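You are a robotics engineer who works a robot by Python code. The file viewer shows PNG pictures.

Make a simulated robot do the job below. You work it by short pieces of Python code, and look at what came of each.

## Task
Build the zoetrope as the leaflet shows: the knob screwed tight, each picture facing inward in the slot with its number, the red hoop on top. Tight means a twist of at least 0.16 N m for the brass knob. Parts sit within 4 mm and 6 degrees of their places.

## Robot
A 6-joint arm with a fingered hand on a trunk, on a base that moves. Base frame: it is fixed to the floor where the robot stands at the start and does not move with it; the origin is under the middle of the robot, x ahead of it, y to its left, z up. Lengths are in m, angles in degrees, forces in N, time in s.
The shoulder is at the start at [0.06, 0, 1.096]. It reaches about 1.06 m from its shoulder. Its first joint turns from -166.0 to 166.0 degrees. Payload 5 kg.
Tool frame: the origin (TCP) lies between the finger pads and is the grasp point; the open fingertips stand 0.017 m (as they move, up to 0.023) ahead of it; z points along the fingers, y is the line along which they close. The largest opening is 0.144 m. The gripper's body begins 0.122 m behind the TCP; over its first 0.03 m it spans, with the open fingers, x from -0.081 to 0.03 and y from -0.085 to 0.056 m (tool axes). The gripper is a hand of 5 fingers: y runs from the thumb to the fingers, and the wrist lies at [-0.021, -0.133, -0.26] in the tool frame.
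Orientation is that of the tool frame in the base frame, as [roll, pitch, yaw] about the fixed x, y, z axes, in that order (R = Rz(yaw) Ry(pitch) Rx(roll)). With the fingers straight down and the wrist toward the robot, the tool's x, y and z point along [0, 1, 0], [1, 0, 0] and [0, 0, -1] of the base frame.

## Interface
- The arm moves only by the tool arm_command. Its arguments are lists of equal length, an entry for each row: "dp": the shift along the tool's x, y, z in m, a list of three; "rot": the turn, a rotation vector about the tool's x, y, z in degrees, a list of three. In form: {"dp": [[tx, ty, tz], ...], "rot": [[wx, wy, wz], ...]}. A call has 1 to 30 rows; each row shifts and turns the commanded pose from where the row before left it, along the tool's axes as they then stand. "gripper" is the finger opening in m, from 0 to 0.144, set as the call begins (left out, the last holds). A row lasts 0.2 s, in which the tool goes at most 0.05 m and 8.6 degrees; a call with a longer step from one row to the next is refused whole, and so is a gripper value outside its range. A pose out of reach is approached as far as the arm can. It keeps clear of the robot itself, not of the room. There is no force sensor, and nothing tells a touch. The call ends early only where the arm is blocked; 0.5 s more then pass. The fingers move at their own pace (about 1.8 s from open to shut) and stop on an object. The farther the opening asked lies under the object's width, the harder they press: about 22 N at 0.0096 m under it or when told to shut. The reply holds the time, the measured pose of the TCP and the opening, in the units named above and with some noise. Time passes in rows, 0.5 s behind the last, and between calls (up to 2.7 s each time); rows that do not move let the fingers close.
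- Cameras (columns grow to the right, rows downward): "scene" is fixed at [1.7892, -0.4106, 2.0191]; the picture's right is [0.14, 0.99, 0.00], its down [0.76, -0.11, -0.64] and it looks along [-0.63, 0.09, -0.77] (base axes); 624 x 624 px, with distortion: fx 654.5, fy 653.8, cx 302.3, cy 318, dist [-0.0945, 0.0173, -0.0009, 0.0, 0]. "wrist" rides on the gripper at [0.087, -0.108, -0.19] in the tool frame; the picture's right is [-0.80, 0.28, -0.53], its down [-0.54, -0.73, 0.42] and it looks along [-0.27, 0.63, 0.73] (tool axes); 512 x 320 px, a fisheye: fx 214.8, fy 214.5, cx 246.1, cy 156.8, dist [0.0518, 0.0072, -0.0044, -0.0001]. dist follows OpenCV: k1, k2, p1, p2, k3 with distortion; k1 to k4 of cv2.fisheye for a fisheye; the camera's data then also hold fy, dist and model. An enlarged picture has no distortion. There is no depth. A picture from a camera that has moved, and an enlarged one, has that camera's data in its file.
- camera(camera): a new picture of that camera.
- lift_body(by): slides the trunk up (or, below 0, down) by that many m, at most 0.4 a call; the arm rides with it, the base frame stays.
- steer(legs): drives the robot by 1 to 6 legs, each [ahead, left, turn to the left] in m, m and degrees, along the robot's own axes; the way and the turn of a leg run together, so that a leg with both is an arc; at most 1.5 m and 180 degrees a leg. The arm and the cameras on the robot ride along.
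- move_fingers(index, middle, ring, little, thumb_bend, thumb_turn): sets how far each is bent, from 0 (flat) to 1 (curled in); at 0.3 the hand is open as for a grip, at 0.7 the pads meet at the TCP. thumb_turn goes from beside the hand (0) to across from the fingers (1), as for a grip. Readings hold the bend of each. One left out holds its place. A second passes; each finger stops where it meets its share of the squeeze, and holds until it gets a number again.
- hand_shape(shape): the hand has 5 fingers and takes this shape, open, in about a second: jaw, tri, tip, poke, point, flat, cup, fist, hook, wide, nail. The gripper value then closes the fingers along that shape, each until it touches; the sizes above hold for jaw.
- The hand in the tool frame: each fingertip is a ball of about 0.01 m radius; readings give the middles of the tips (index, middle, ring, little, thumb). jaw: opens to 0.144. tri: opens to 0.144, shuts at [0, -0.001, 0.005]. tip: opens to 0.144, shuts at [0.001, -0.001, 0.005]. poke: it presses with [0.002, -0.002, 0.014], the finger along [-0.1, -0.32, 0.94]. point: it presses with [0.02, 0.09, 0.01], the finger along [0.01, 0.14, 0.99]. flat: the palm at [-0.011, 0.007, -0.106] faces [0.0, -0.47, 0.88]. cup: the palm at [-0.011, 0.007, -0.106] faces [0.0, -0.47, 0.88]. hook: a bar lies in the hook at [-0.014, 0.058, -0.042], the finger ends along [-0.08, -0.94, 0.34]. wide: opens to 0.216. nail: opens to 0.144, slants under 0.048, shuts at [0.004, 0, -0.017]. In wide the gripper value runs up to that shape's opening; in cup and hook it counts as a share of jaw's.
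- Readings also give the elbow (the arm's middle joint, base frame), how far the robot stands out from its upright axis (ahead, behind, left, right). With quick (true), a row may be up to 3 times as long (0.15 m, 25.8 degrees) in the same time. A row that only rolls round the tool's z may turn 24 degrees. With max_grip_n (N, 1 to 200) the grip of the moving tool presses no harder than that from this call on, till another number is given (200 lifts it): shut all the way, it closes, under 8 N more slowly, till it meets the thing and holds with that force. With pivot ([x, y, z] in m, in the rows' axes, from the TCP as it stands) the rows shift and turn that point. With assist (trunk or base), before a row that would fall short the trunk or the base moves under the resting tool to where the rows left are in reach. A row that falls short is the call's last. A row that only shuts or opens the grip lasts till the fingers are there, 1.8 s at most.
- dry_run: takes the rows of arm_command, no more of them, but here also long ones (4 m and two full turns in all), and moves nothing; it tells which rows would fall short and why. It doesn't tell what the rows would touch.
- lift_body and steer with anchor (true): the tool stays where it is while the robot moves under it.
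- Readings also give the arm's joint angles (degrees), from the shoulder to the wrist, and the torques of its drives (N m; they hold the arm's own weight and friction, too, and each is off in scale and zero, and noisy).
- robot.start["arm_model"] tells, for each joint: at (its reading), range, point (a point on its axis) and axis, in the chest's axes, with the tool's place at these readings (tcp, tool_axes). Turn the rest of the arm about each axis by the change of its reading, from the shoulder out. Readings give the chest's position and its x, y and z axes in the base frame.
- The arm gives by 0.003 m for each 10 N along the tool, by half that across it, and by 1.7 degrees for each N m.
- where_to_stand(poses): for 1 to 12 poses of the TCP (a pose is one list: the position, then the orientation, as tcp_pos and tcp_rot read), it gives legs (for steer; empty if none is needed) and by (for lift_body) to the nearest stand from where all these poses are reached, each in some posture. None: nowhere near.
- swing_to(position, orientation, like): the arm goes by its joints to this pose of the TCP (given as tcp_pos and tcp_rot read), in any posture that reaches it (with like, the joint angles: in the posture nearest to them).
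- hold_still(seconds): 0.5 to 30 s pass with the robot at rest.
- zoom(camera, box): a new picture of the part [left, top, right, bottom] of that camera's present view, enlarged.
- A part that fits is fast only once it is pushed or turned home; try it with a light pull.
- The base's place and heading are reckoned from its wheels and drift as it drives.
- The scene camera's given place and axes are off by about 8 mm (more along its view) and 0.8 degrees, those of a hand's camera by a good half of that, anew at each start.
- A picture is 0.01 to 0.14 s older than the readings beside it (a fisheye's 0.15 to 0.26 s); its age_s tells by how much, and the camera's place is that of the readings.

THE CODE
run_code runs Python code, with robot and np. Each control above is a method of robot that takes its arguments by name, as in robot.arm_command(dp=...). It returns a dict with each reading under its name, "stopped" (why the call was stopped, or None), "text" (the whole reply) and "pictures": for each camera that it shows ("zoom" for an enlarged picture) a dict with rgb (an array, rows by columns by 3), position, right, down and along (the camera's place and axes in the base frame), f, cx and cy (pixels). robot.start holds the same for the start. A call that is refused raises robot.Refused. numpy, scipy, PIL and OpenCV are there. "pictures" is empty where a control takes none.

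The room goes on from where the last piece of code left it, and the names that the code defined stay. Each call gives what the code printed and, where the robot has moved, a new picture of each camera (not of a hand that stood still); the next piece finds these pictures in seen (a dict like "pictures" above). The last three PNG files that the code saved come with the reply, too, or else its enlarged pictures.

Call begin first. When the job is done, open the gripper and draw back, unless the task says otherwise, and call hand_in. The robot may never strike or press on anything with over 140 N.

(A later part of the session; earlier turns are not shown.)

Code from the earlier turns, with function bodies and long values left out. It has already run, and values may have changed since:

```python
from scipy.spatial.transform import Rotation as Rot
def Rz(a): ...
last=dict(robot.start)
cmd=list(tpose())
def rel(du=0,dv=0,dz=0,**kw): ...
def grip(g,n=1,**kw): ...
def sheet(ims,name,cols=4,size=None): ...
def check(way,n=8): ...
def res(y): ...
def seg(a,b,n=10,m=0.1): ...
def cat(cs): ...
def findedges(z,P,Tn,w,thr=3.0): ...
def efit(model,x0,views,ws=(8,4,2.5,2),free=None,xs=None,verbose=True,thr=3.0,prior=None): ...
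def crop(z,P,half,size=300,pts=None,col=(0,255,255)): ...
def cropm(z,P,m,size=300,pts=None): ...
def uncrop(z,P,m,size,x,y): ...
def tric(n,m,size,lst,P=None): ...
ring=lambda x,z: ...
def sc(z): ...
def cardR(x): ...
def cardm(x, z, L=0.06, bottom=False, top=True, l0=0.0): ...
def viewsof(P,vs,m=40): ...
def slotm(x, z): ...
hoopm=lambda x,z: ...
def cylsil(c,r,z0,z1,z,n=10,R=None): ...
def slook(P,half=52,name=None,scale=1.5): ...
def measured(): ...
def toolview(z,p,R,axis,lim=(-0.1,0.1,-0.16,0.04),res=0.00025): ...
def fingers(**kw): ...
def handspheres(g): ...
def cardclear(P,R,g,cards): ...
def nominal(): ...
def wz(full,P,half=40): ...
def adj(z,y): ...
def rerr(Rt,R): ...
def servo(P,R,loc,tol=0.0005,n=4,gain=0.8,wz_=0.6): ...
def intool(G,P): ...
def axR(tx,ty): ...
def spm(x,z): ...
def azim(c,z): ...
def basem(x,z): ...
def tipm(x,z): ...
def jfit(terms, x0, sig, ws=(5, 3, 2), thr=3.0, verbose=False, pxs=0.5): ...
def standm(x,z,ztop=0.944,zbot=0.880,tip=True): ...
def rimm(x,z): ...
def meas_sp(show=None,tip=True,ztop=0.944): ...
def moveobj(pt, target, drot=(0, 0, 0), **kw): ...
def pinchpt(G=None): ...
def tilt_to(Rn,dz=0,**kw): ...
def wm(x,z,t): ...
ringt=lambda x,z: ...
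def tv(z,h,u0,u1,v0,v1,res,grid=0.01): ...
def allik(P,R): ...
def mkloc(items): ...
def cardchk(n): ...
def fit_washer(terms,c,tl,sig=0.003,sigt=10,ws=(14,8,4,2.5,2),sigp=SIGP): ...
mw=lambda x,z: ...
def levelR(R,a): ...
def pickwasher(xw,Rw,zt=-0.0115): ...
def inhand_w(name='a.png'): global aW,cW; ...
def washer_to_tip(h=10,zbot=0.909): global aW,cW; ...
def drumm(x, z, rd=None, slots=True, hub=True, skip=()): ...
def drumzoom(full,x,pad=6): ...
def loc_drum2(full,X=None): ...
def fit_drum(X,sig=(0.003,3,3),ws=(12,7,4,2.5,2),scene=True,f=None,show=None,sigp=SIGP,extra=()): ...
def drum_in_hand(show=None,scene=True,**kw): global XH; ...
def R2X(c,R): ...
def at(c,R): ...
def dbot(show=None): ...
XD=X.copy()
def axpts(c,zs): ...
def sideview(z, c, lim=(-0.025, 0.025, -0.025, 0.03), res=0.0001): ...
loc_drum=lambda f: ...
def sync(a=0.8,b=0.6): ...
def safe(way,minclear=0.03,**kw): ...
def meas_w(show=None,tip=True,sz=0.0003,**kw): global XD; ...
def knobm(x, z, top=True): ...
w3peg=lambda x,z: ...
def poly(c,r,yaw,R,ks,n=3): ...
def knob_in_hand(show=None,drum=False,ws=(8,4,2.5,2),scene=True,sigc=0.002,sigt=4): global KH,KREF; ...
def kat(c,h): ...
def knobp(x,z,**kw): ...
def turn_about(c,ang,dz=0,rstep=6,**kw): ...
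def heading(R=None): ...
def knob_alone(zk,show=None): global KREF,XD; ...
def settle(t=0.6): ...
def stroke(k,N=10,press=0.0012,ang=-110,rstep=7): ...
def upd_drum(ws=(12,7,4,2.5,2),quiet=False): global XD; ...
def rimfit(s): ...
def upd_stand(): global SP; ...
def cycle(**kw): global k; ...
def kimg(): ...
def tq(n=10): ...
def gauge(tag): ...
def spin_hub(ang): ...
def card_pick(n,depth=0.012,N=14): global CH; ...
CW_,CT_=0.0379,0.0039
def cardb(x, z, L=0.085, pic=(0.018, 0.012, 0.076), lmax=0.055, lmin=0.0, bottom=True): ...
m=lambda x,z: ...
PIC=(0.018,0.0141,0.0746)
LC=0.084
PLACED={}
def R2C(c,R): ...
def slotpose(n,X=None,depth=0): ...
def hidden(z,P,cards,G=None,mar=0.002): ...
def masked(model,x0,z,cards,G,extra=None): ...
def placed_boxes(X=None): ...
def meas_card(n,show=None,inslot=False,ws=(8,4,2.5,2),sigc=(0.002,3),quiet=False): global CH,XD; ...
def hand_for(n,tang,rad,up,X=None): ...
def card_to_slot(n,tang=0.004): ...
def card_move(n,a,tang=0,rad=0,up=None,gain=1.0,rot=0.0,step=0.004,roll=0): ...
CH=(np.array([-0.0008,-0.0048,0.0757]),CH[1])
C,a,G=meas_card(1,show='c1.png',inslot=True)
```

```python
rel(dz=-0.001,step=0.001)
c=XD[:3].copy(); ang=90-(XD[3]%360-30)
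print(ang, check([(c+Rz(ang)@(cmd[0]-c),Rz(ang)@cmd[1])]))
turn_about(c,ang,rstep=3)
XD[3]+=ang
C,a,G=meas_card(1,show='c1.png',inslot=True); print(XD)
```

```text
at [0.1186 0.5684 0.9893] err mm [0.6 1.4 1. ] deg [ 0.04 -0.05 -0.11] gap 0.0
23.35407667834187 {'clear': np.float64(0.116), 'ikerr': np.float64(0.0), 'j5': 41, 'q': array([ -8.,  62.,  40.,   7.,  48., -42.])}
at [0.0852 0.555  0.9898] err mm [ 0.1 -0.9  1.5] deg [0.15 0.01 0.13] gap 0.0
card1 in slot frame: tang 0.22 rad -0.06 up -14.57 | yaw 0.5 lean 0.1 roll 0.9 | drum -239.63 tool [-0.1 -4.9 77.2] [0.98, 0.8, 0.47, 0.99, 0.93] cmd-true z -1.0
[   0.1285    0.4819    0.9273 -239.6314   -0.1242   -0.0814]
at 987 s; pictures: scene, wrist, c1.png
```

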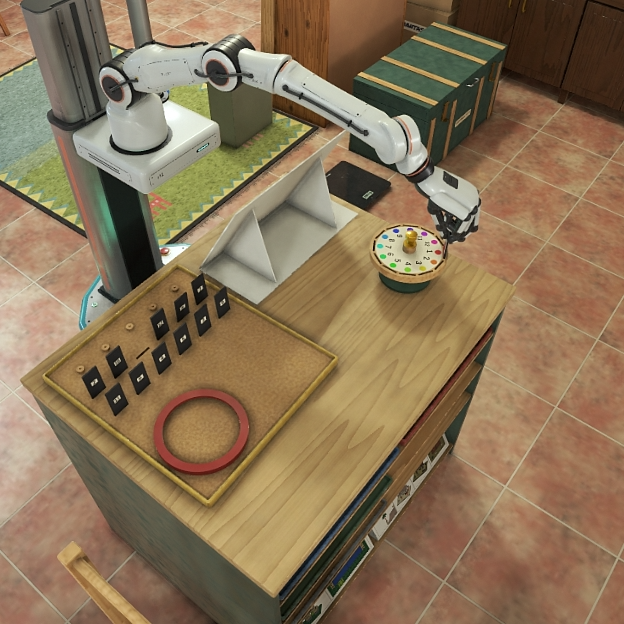

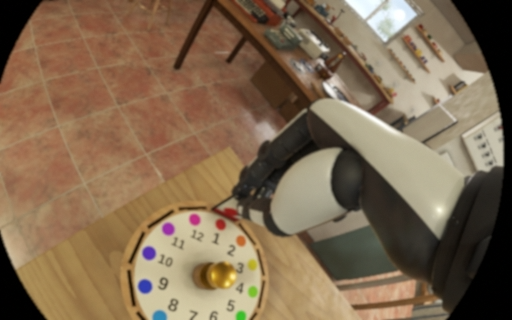

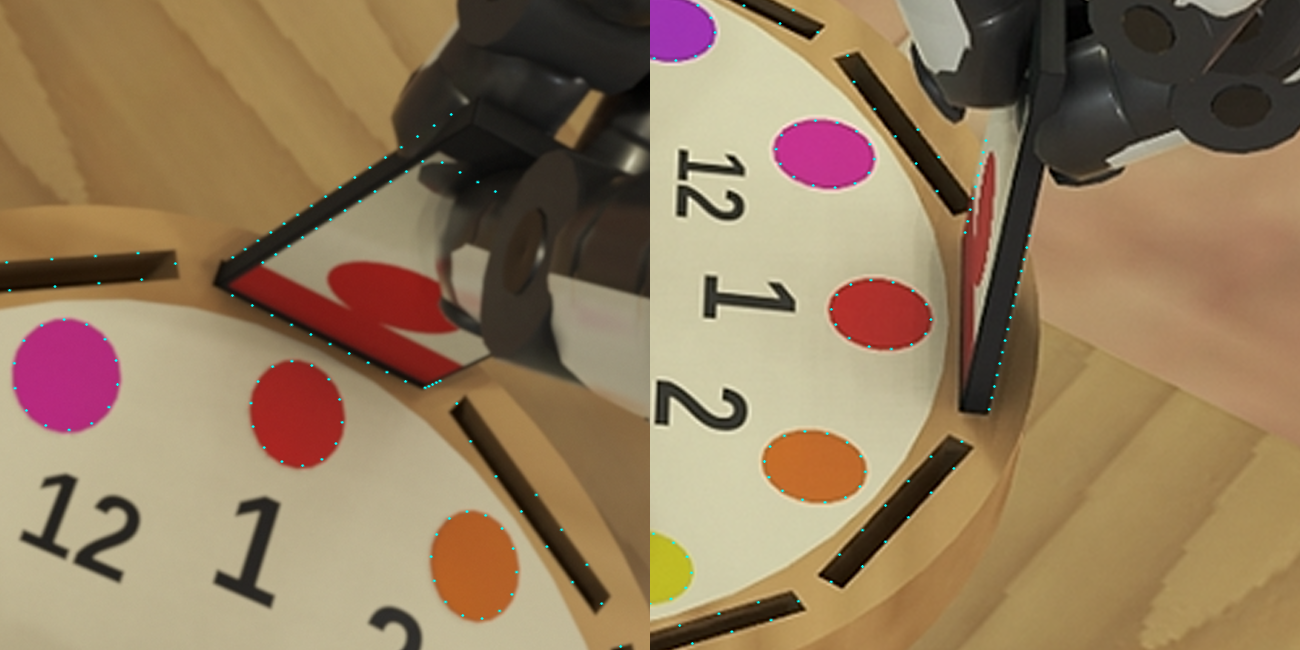

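```python
rel(dz=-0.0007,step=0.001)
grip(0.03,4); settle(0.5)
rel(dz=0.04,step=0.008); PLACED[1]=True
f=nominal(); z=wz(f,slotpose(1)[0]+[0,0,0.03],50); s=slook(slotpose(1)[0]+[0,0,0.03],52)
def boxpts(c,R,L=0.084):
    w,t=CW_/2,CT_/2; cs=np.array([[-w,-t,0],[w,-t,0],[w,t,0],[-w,t,0]]); P=np.r_[cs,cs+[0,0,L],cs+[0,0,L/2]]
    return c+P@R.T
G=upd_drum()
pts=boxpts(*slotpose(1,None,0.013))
sheet([cropm(v,slotpose(1)[0]+[0,0,0.03],0.06,650,pts) for v in (z,s)],'c1.png',2)
print(LC,PIC,CW_,CT_)
```

```text
at [0.0846 0.5567 0.9901] err mm [-0.6  0.9  2.5] deg [0.1  0.1  0.23] gap 0.0
gap 0.0279 tips [0.012, 0.0258, 0.006] [-0.0117, 0.0256, 0.0056] [0.0, -0.0257, 0.0039] err [-0.6  0.8  2.5]
at [0.0861 0.5563 1.0288] err mm [1.  0.5 1.2] deg [0.05 0.19 0.23] gap 0.0279
drum [  0.45  -0.33 -34.74] [-240.24   -0.17   -0.09] [(284, 0.98), (308, 0.91)]
0.084 (0.018, 0.0141, 0.0746) 0.0379 0.0039
at 991 s; pictures: scene, wrist, c1.png
```

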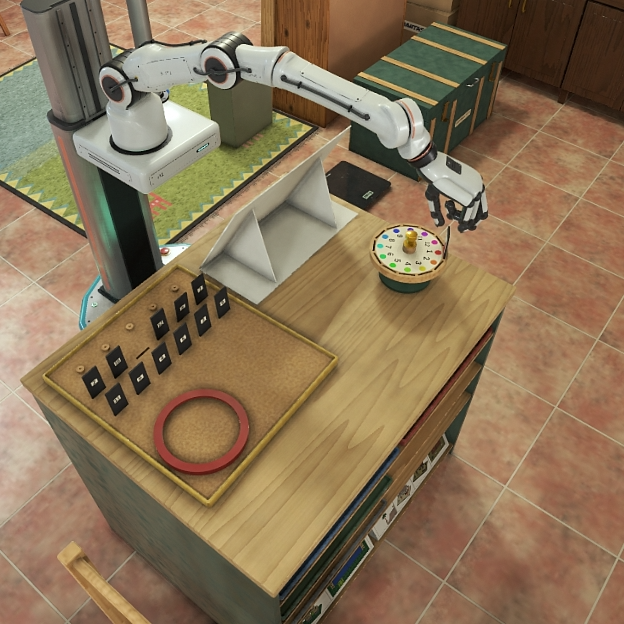

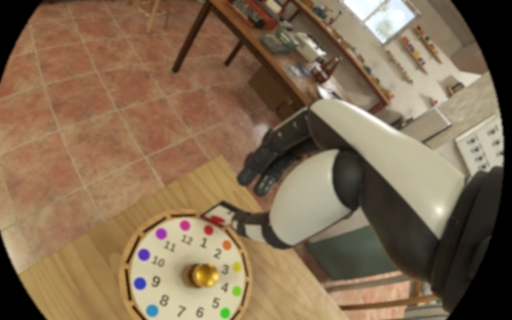

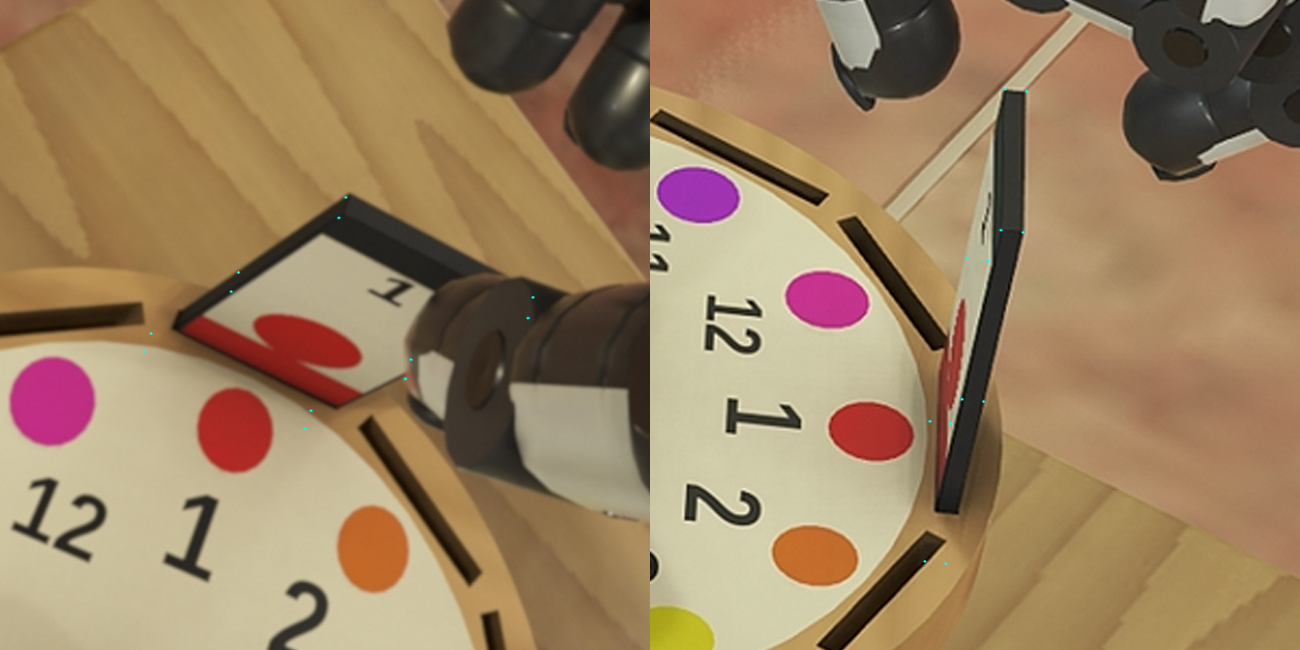

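```python
CH1=(np.array([-0.001,-0.005,0.0757]),Rot.from_matrix(np.array([[-0.999,0.037,0.010],[0.037,0.998,0.054],[-0.008,0.054,-0.9985]])).as_matrix())
def card_ch(show=None):
    global CH
    settle(0.5); f=nominal(); G=f['tp']; C0=R2C(G[0]+G[1]@CH1[0],G[1]@CH1[1])
    z=wz(f,C0[:3]+[0,0,0.03],42); s=slook(C0[:3]+[0,0,0.035],52)
    for v in (z,s): v['_o']=cardR(C0).T@(v['position']-C0[:3])
    mc=lambda x,v:cardb(x[6:12],v,LC,PIC); x0=np.r_[np.zeros(6),C0]
    x,q=jfit([(v,masked(mc,x0,v,[],G)) for v in (z,s)],x0,[0.0007]*3+[np.radians(0.1)]*3+[0.003]*3+[3]*3,ws=(14,8,4,2.5,2),thr=4)
    G=adj(z,x[:6])['tp']; C=x[6:12]; CH=(intool(G,C[:3]),G[1].T@cardR(C))
    print('CH',(CH[0]*1000).round(1),C[3:].round(1),q)
    if show: sheet([cropm(v,C[:3]+[0,0,0.035],0.06,650,mc(x,v)[0]) for v in (adj(z,x[:6]),s)],show,2)
card_pick(2); card_ch('c1.png')
```

```text
servo e [-0.37 -1.05 -1.9 ] [-0.21 -0.3  -0.02]
  servo e [ 0.1  -0.29 -0.1 ] [-0.1  -0.27 -0.01]
  servo e [-0.61  0.38  0.22] [-0.13 -0.28 -0.08]
  servo e [0.65 0.2  0.21] [-0.09 -0.34 -0.1 ]
gap 0.0 tips [0.0126, 0.007, 0.0072] [-0.013, 0.0095, 0.0044] [0.0001, -0.0116, 0.0044] err [-0.5  0.5  2.2]
gap 0.0 [[0.0129, 0.0063, 0.0066], [-0.0132, 0.0093, 0.0067], [-0.0362, -0.0063, -0.0931], [-0.052, -0.007, -0.1007], [-0.0012, -0.0124, 0.0039]] err (array([-0.0007,  0.0036,  0.0011]), array([-0.0873, -0.3039, -0.0003]))
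CH [-0.6 -8.  75.7] [ 7.4 -1.7  0. ] [(62, 0.97), (40, 1.0)]
at 1011 s; pictures: scene, wrist, c1.png
```

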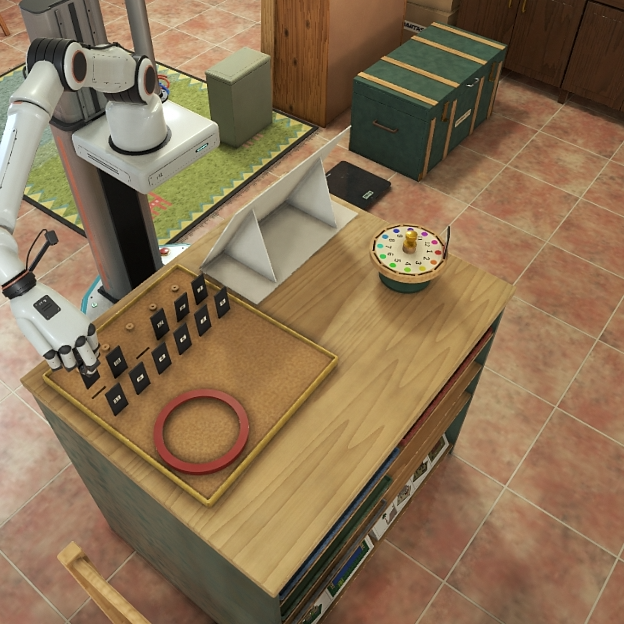

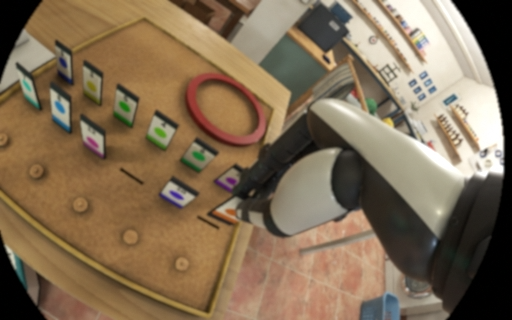

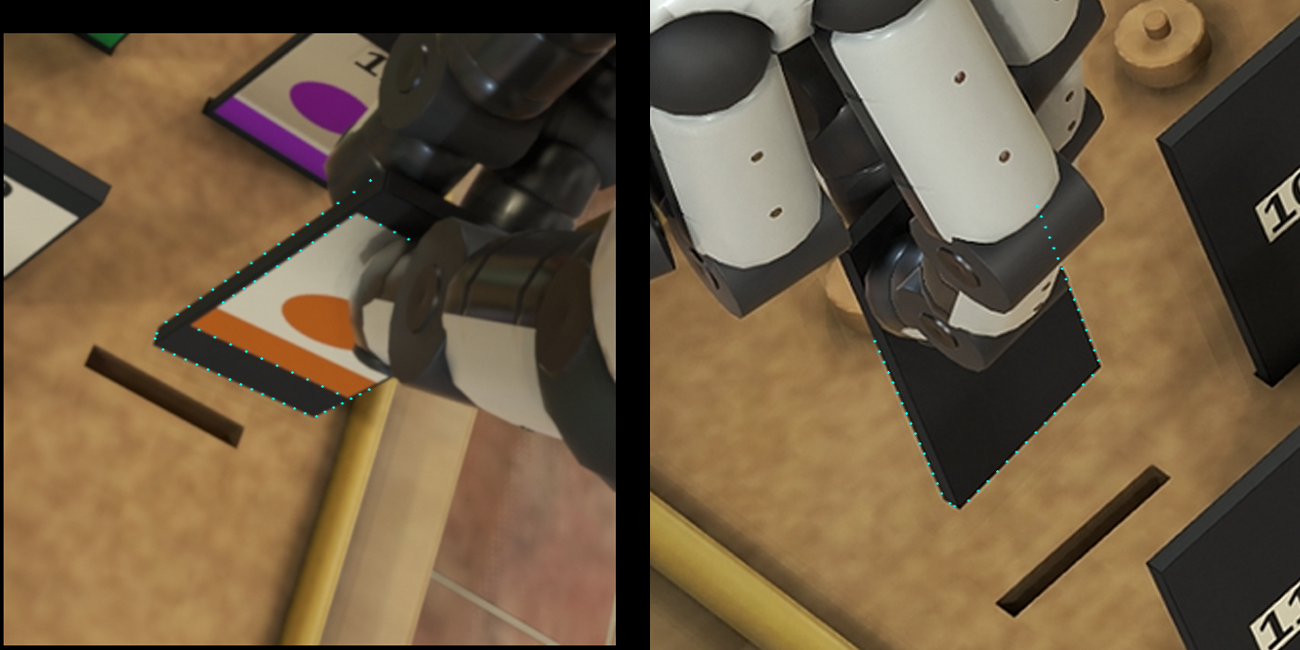

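```python
card_to_slot(2)
C,a,G=meas_card(2,show='c1.png',ws=(12,8,4,2.5,2))
```

```text
card2 in slot frame: tang 5.95 rad -1.83 up 29.89 | yaw 0.2 lean -0.7 roll 0.1 | drum -240.15 tool [-0.6 -8.3 76.1] [1.0, 1.0, 0.62, 1.0, 0.93] cmd-true z 1.5
at 1023 s; pictures: scene, wrist, c1.png
```

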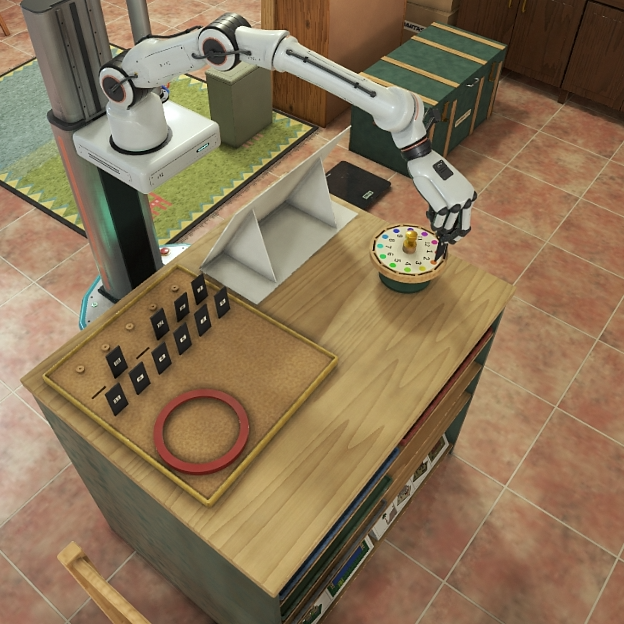

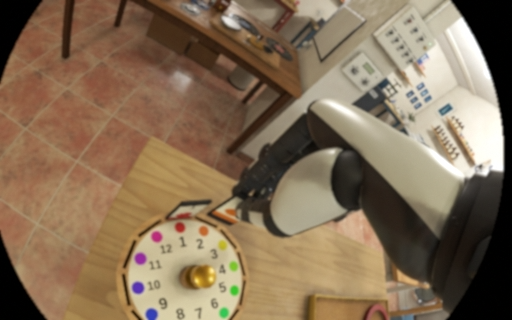

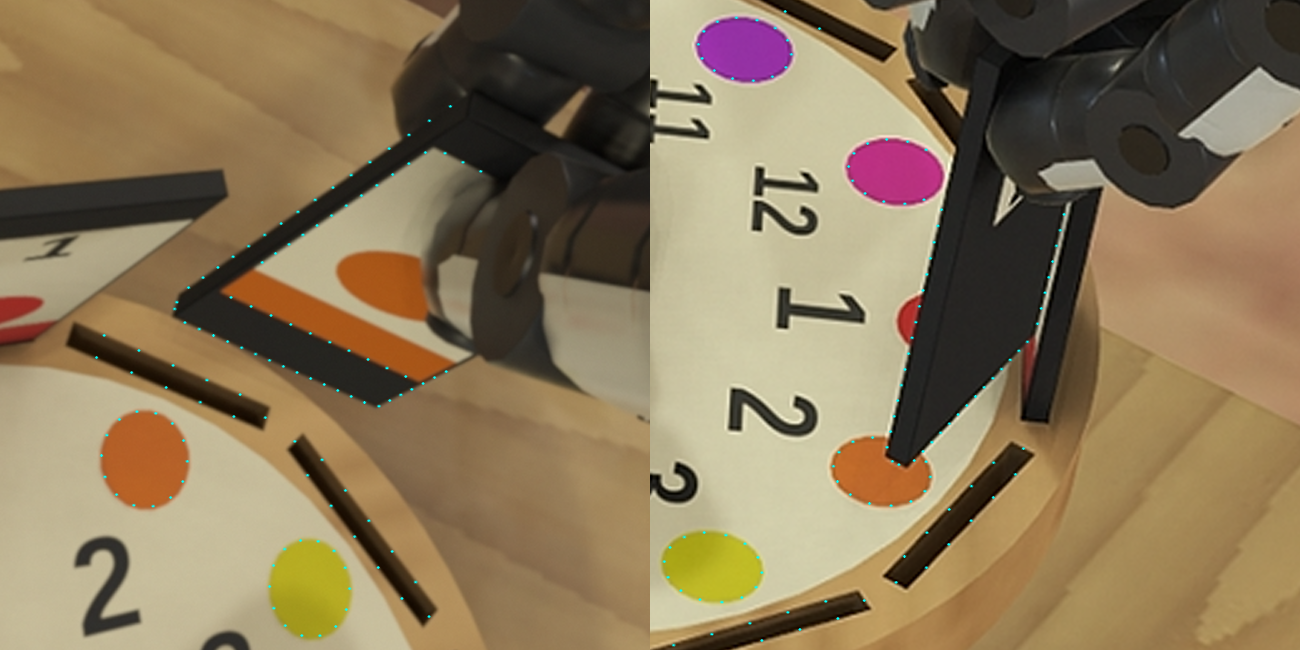

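```python
def card_align(n,a,show='c1.png'):
    card_move(n,a,up=0.012,rot=1,tang=0.0005); C,a,G=meas_card(n)
    for up in (0.007,0.0045,0.003):
        card_move(n,a,up=up,gain=0.8,rot=0.5,step=0.002); C,a,G=meas_card(n,show=show if up==0.003 else None)
    for i in range(4):
        if abs(a[0])<0.00045 and abs(a[1])<0.00045: break
        card_move(n,a,up=0.003 if i%2 else 0.004,gain=0.8,step=0.002); C,a,G=meas_card(n,show=show)
    return a
a=card_align(2,a)
```

```text
card2 in slot frame: tang 0.08 rad 1.63 up 11.48 | yaw 0.1 lean 0.0 roll 0.0 | drum -240.17 tool [-0.6 -8.4 75.9] [1.0, 0.93, 0.52, 0.99, 0.93] cmd-true z 2.0
card2 in slot frame: tang 0.85 rad 1.07 up 2.28 | yaw -0.8 lean -0.7 roll 0.7 | drum -240.22 tool [-1.9 -6.9 80.7] [0.8, 0.62, 0.55, 0.99, 0.88] cmd-true z 1.9
card2 in slot frame: tang 0.56 rad 0.96 up 1.91 | yaw -0.3 lean -1.4 roll 0.7 | drum -240.19 tool [-2.5 -6.3 83.9] [0.86, 0.77, 0.56, 0.99, 0.87] cmd-true z 1.5
card2 in slot frame: tang 0.27 rad -0.03 up -0.30 | yaw -0.2 lean -2.5 roll 1.7 | drum -240.14 tool [-2.4 -6.7 87. ] [0.74, 0.64, 0.56, 0.98, 0.92] cmd-true z 1.6
at 1029 s; pictures: scene, wrist, c1.png
```

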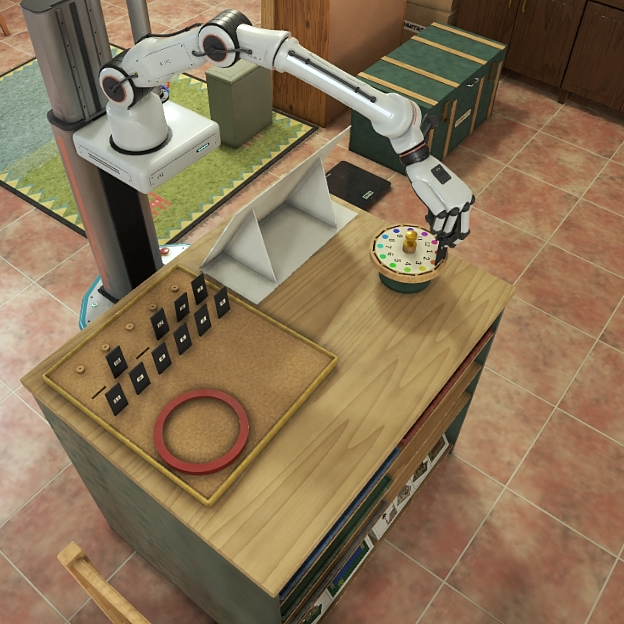

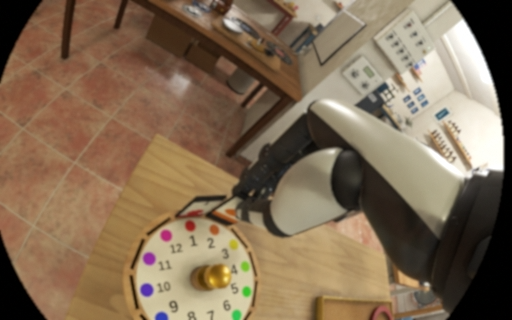

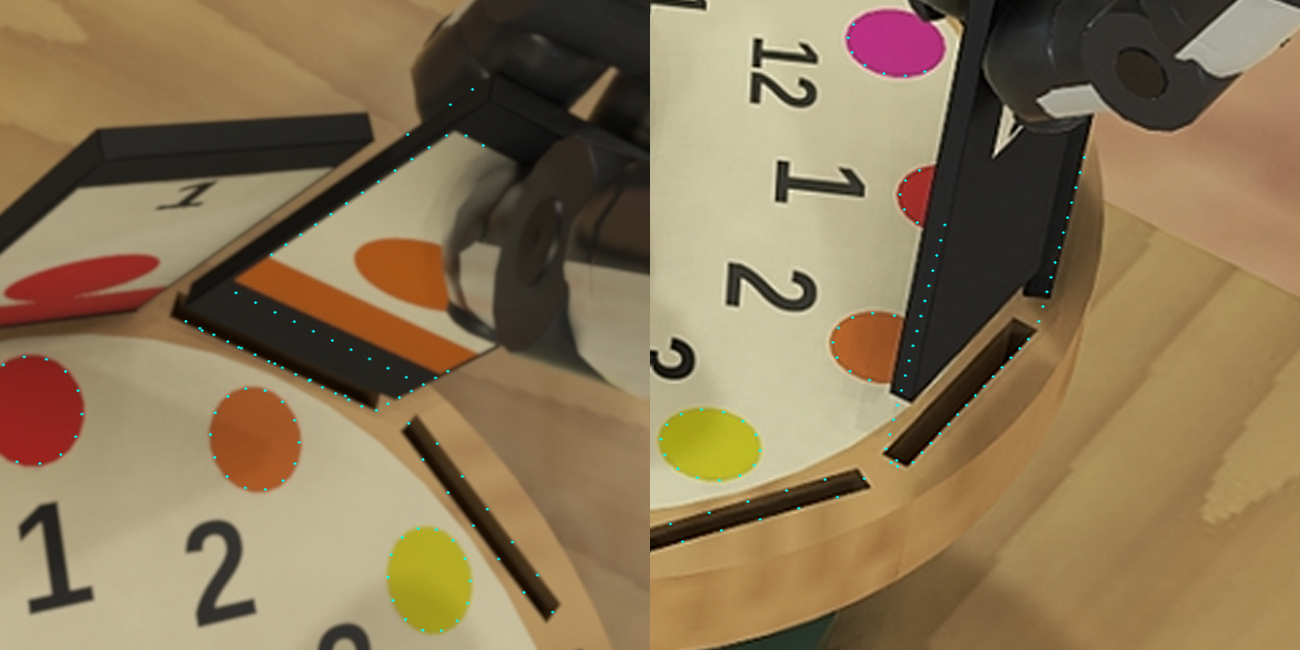

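```python
rel(dz=0.018,step=0.005)
CH=(np.array([-0.0006,-0.0084,0.0759]),Rot.from_rotvec([np.radians(1.5),0,0]).as_matrix()@CH1[1])
C,a,G=meas_card(2,show='c1.png',ws=(12,8,4,2.5,2)); print(CH)
```

```text
at [0.126  0.5647 1.033 ] err mm [ 0.7  0.7 -0.2] deg [-0.27  0.05 -0.03] gap 0.0
card2 in slot frame: tang 0.67 rad -2.32 up 28.29 | yaw 1.2 lean 1.0 roll -1.3 | drum -240.11 tool [-1.4 -8.  75.9] [1.0, 0.8, 0.58, 1.0, 0.89] cmd-true z 2.0
(array([-0.0014, -0.008 ,  0.0759]), array([[-0.9949,  0.1018,  0.005 ],
       [ 0.1019,  0.9913,  0.0838],
       [ 0.0036,  0.0838, -0.9965]]))
at 1031 s; pictures: scene, wrist, c1.png
```

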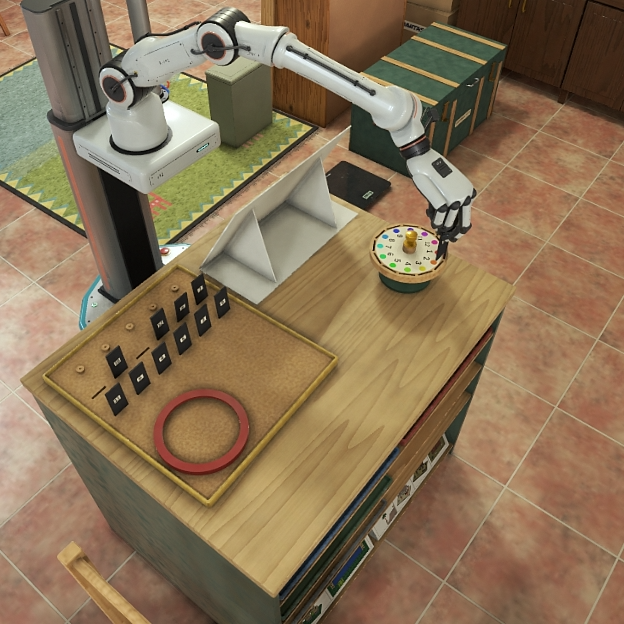

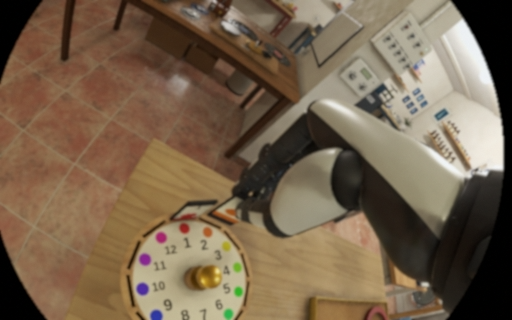

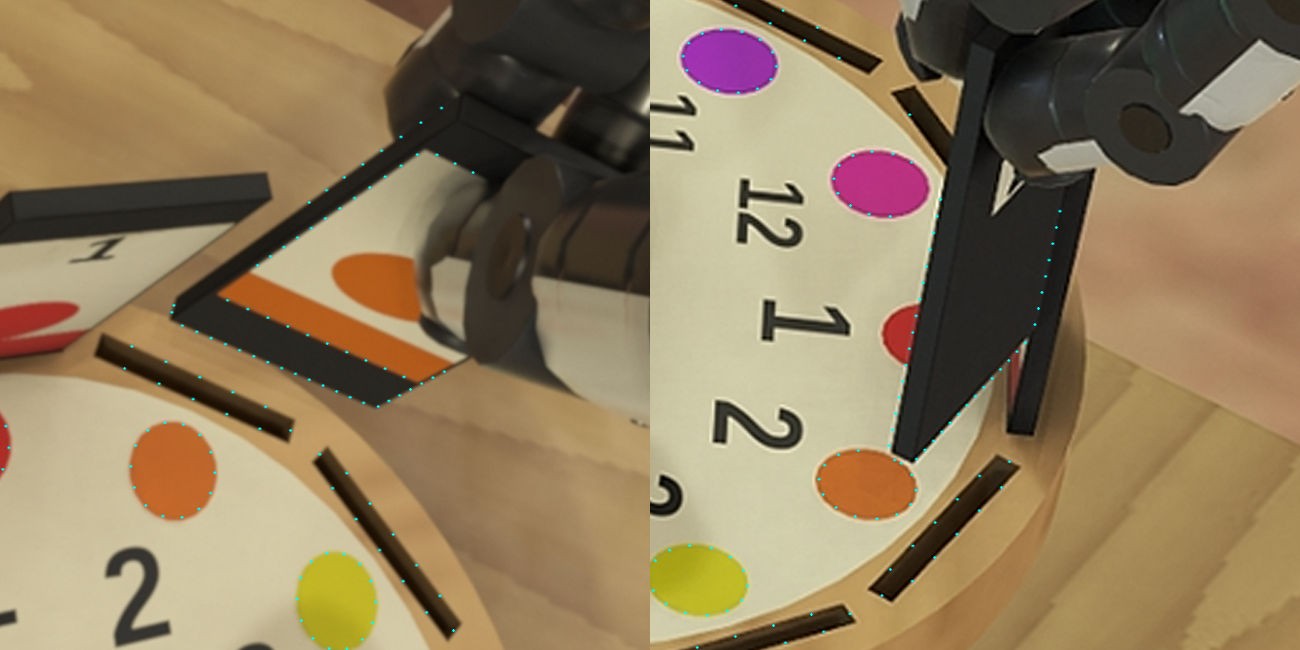

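```python
def darkbg(z,P,pb):
    o=z['position']; D=P-o; Dn=D/np.linalg.norm(D,axis=1)[:,None]; h=np.zeros(len(P),bool)
    if pb:
        for c,R in pb:
            ol=R.T@(o-c); Dl=Dn@R; lo=np.array([-0.0205,-0.0035,0.0]); hi=np.array([0.0205,0.0035,LC+0.0015])
            with np.errstate(divide='ignore',invalid='ignore'):
                t0=(lo-ol)/Dl;t1=(hi-ol)/Dl
            tn=np.minimum(t0,t1).max(1);tf=np.maximum(t0,t1).min(1); h|=(tn<tf)&(tf>0)
    Q=o+Dn*((XD[2]-o[2])/Dn[:,2])[:,None]
    for m in range(1,13):
        c,R=slotpose(m); L=(Q-c)@R; h|=(np.abs(L[:,0])<0.0208)&(np.abs(L[:,1])<0.0038)
    return h
def meas2(n,free=False,show=None,inslot=False,quiet=False):
    global XD,CH
    settle(0.5); f=nominal(); G0=f['tp']; Cp=G0[0]+G0[1]@CH[0]; held=[(Cp,G0[1]@CH[1])]; pb=placed_boxes()
    z=wz(f,Cp+[0,0,0.025],42); zd=drumzoom(f,XD); s=slook((Cp+XD[:3]*[1,1,0]+[0,0,Cp[2]])/2+[0,0,0.005],52)
    md=lambda x,v:drumm(x[12:18],v); x0=np.r_[np.zeros(12),XD]
    td=[(v,masked(md,x0,v,pb+held,G0)) for v in (z,zd,s)]
    sp=[0.0007]*3+[np.radians(0.1)]*3; sd=[0.0006]*2+[0.0003,1.5,0.4,0.4]
    x,q=jfit(td,x0,sp+[0]*6+sd,ws=(9,5,3),thr=4); XD=x[12:18].copy()
    def pose(x):
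        p=G0[0]+x[:3]; R=Rot.from_rotvec(x[3:6]).as_matrix()@G0[1]
        return R2C(p+R@(CH[0]+x[6:9]),R@Rot.from_rotvec(np.radians(x[9:12])).as_matrix()@CH[1])
    C0=pose(x)
    for v in (z,s): v['_o']=cardR(C0).T@(v['position']-C0[:3])
    mc=lambda x,v:cardb(pose(x),v,LC,PIC,bottom=not inslot,lmin=(max(0,XD[2]-C0[2])+0.002 if inslot else 0))
    def ex(v):
        def e(P):
            L=(P-C0[:3])@cardR(C0); inner=(np.abs(L[:,0])<0.0183)&(L[:,2]>0.005)
            return (P[:,2]>XD[2]+0.001)&(inner|~darkbg(v,P,pb))
        return e
    tc=[(v,masked(mc,x,v,pb,G0,ex(v))) for v in (z,s)]
    tc=[t for t in tc if len(t[1](x,t[0])[0])>0]
    # keep the priors centred on the readings
    x1=x.copy(); sc=[0.0015]*3+[2]*3 if free else [0.0001]*3+[0.1]*3
    x,q=jfit(tc+td,x1,sp+sc+sd,ws=(7,4,2.5,2) if free else (2.5,2),thr=4)
    G=adj(z,x[:6])['tp']; C=pose(x); XD=x[12:18].copy()
    pts=[np.r_[t[1](x,w)[0],u[1](x,w)[0]] for t,u,w in ((tc[0],td[0],adj(z,x[:6])),(tc[-1],td[2],s))]
    if free: CH=(intool(G,C[:3]),G[1].T@cardR(C))
    c,Rs=slotpose(n); d=Rs.T@(C[:3]-c); a=R2C(d,Rs.T@cardR(C))
    if not quiet: print('card%d: tang %.2f rad %.2f up %.2f | yaw %.1f lean %.1f roll %.1f | drum %.2f tilt %.1f %.1f'%(n,*(d*1000),*a[3:],*XD[3:]),'dCH',(x[6:9]*1000).round(1),q[:2],[b for a_,b in q[2:]],'dz %.1f'%((cmd[0]-G[0])[2]*1000))
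    if show: sheet([cropm(v,C[:3]+[0,0,0.02],0.05,600,p_) for v,p_ in zip((adj(z,x[:6]),s),pts)],show,2)
    return C,a,G
for i in range(3): C,a,G=meas2(2,free=True,show='c1.png'); print((CH[0]*1000).round(2))
```

```text
card2: tang -0.73 rad -2.23 up 28.36 | yaw 1.7 lean 1.2 roll -0.5 | drum -240.16 tilt -0.2 -0.1 dCH [ 1.4  0.  -0.2] [(63, 1.0), (27, 1.0)] [0.61, 1.0, 0.97] dz 2.1
[ 0.   -7.94 75.75]
card2: tang -0.74 rad -2.25 up 28.32 | yaw 1.7 lean 1.2 roll -0.4 | drum -240.17 tilt -0.2 -0.1 dCH [0. 0. 0.] [(56, 1.0), (27, 1.0)] [0.68, 1.0, 0.93] dz 2.2
[ 0.03 -7.94 75.77]
card2: tang -0.76 rad -2.27 up 28.37 | yaw 1.7 lean 1.2 roll -0.5 | drum -240.17 tilt -0.2 -0.1 dCH [ 0.  -0.  -0.1] [(55, 1.0), (27, 1.0)] [0.66, 1.0, 0.92] dz 2.3
[ 0.03 -7.96 75.72]
at 1032 s; pictures: scene, wrist, c1.png
```

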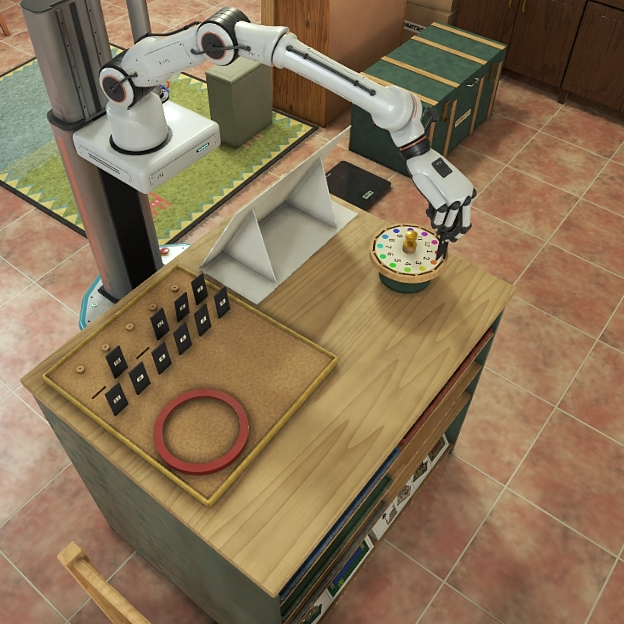

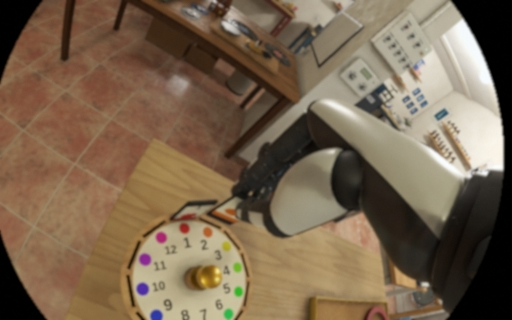

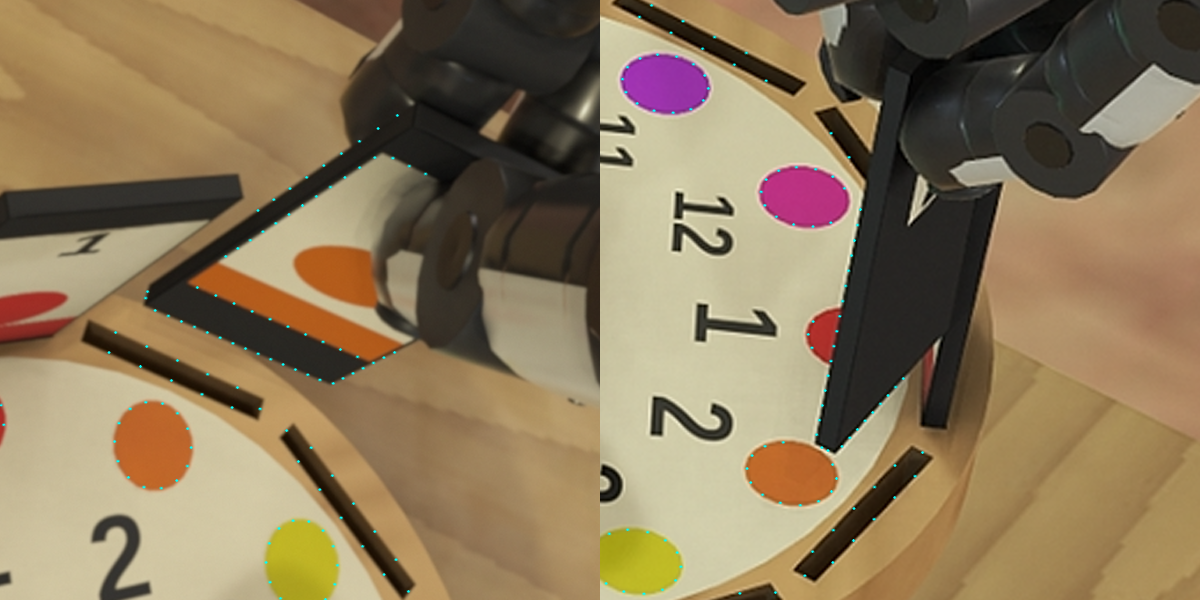

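```python
def card_align(n,a,show='c1.png'):
    card_move(n,a,up=0.016,rot=1,tang=0.0003); C,a,G=meas2(n,free=True)
    for up in (0.010,0.006,0.0035):
        card_move(n,a,up=up,gain=0.75,rot=0.5,step=0.002); C,a,G=meas2(n,show=show if up<0.004 else None)
    for i in range(5):
        if abs(a[0])<0.0004 and abs(a[1])<0.0004: break
        card_move(n,a,up=0.0025 if i%2 else 0.0035,gain=0.75,step=0.002); C,a,G=meas2(n,show=show)
    return a
a=card_align(2,a)
```

```text
card2: tang -1.53 rad -0.18 up 17.38 | yaw -1.0 lean -0.1 roll 1.1 | drum -240.15 tilt -0.2 -0.1 dCH [ 1.3  0.3 -0.1] [(51, 1.0), (27, 1.0)] [0.58, 1.0, 0.96] dz 1.1
card2: tang -1.11 rad 0.95 up 10.31 | yaw -1.0 lean 0.2 roll 0.8 | drum -240.17 tilt -0.2 -0.2 dCH [-0.  0. -0.] [(35, 1.0), (16, 1.0)] [0.57, 1.0, 0.87] dz 0.7
card2: tang -0.49 rad 1.20 up 5.17 | yaw -0.2 lean 0.2 roll 0.2 | drum -240.15 tilt -0.2 -0.2 dCH [0.1 0.1 0. ] [(33, 1.0), (15, 1.0)] [0.46, 1.0, 0.88] dz 1.6
card2: tang -0.60 rad -0.10 up 3.73 | yaw -0.2 lean 0.3 roll 0.2 | drum -240.18 tilt -0.2 -0.2 dCH [0.1 0.  0. ] [(32, 1.0), (16, 1.0)] [0.55, 0.99, 0.88] dz 1.6
card2: tang 0.12 rad -0.77 up 2.94 | yaw -0.2 lean 0.3 roll 0.2 | drum -240.12 tilt -0.2 -0.1 dCH [0.1 0.1 0. ] [(32, 1.0), (16, 1.0)] [0.53, 0.99, 0.93] dz 2.2
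card2: tang 0.06 rad -0.76 up 3.04 | yaw -0.2 lean 0.3 roll 0.2 | drum -240.14 tilt -0.2 -0.1 dCH [0.1 0.  0. ] [(33, 1.0), (16, 1.0)] [0.52, 0.99, 0.9] dz 1.6
card2: tang 0.56 rad 0.34 up 2.72 | yaw -0.2 lean 0.2 roll 0.2 | drum -240.16 tilt -0.2 -0.1 dCH [0. 0. 0.] [(33, 1.0), (15, 1.0)] [0.6, 0.99, 0.92] dz 2.5
card2: tang -0.04 rad -0.06 up 3.34 | yaw -0.2 lean 0.3 roll 0.3 | drum -240.16 tilt -0.2 -0.1 dCH [-0.1  0.1 -0.1] [(32, 0.91), (16, 1.0)] [0.52, 0.99, 0.86] dz 1.9
at 1043 s; pictures: scene, wrist, c1.png
```

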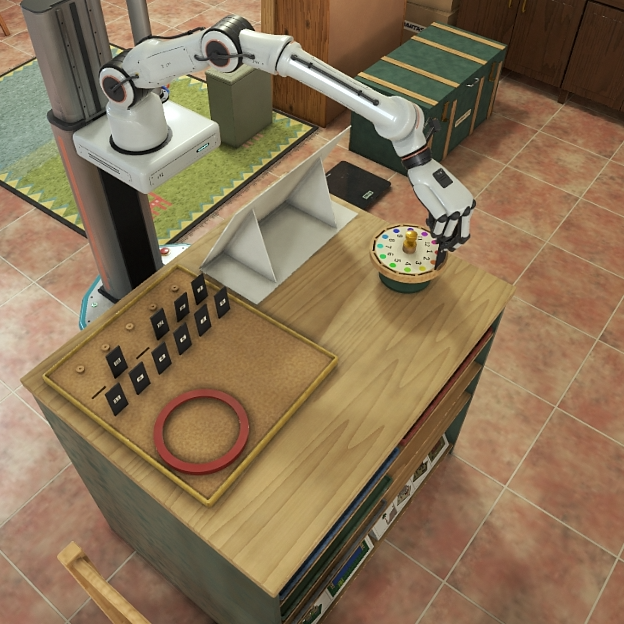

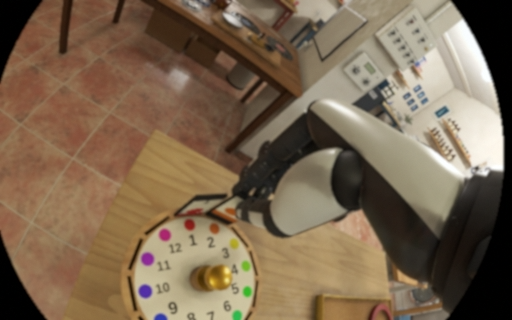

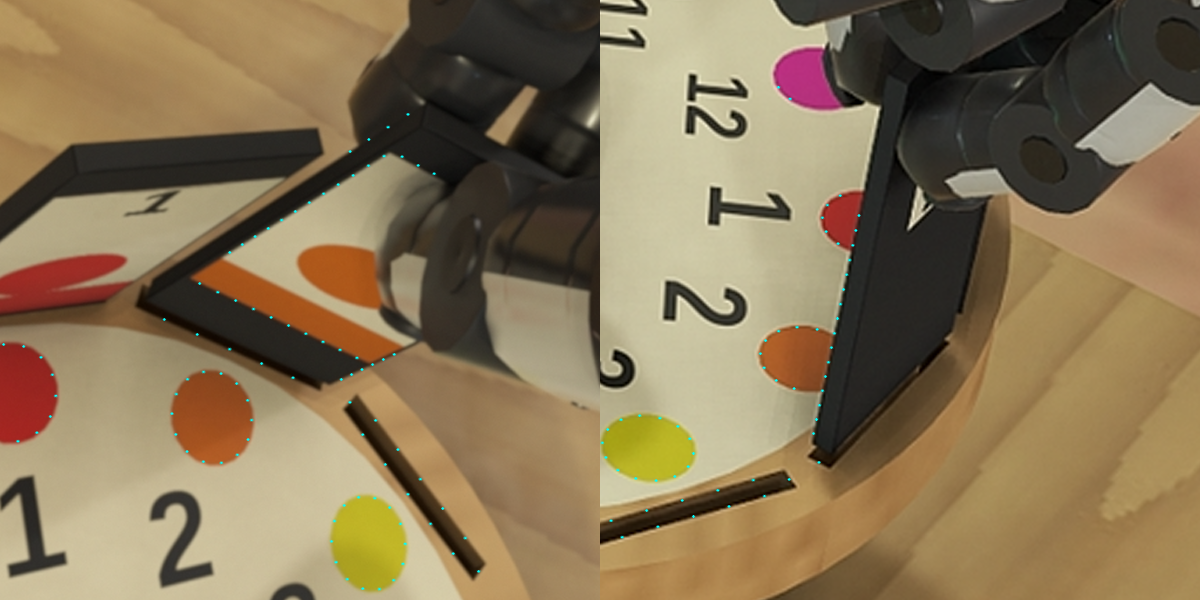

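```python
card_move(2,a,up=-0.003,gain=0.6,step=0.001); C,a,G=meas2(2,show='c1.png',inslot=True)
```

```text
card2: tang 0.02 rad 0.72 up -3.33 | yaw 0.0 lean 0.2 roll 0.2 | drum -240.43 tilt -0.2 -0.1 dCH [-0.1 -0.3  0. ] [(31, 0.52), (14, 0.93)] [0.47, 0.98, 0.82] dz 2.1
at 1045 s; pictures: scene, wrist, c1.png
```

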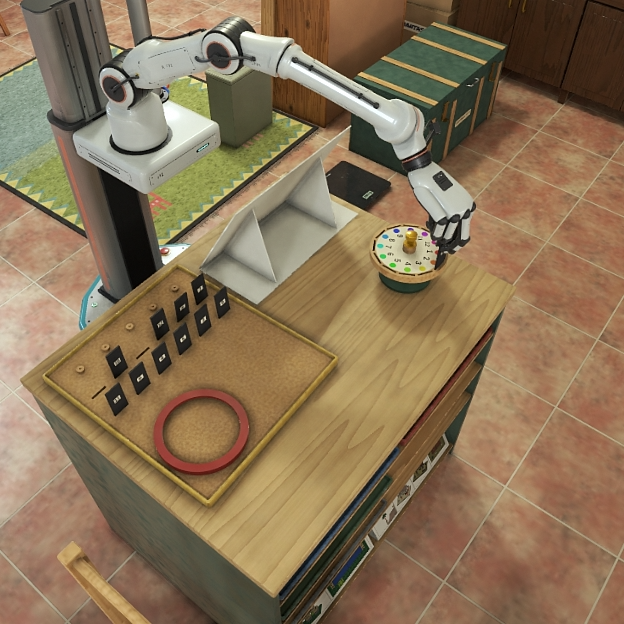

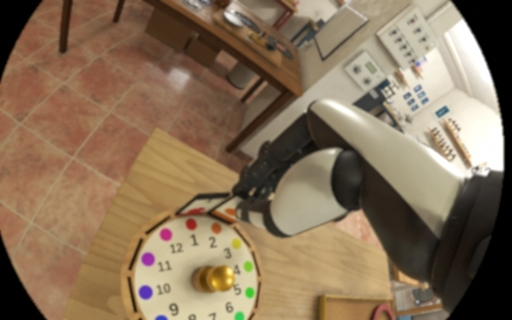

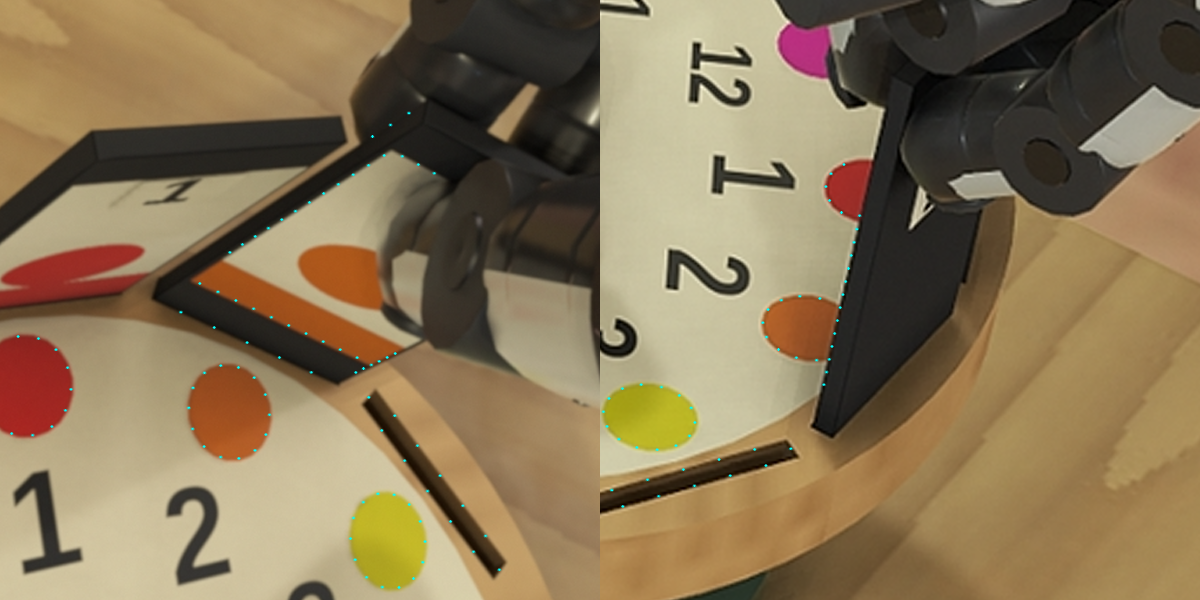

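```python
def card_down(n,a,show='c1.png'):
    for up in (-0.008,-0.0125):
        card_move(n,a,up=up,gain=0.4,step=0.0012); C,a,G=meas2(n,inslot=True,show=show)
        if abs(a[2]-up)>0.0018 or np.hypot(XD[4]+0.2,XD[5]+0.1)>0.8: print('CHECK'); return a,False
    return a,True
a,ok=card_down(2,a)
```

```text
card2: tang 0.49 rad 1.30 up -8.03 | yaw 0.2 lean 0.3 roll 0.3 | drum -240.74 tilt -0.1 -0.0 dCH [-0.2 -0.2 -0.1] [(21, 0.81), (14, 0.5)] [0.52, 0.99, 0.84] dz 2.2
card2: tang -0.32 rad -0.51 up -11.66 | yaw 0.3 lean 0.3 roll 0.2 | drum -240.70 tilt -0.1 -0.0 dCH [-0.1  0.1 -0.1] [(30, 0.57), (16, 1.0)] [0.39, 0.99, 0.96] dz 1.2
at 1048 s; pictures: scene, wrist, c1.png
```

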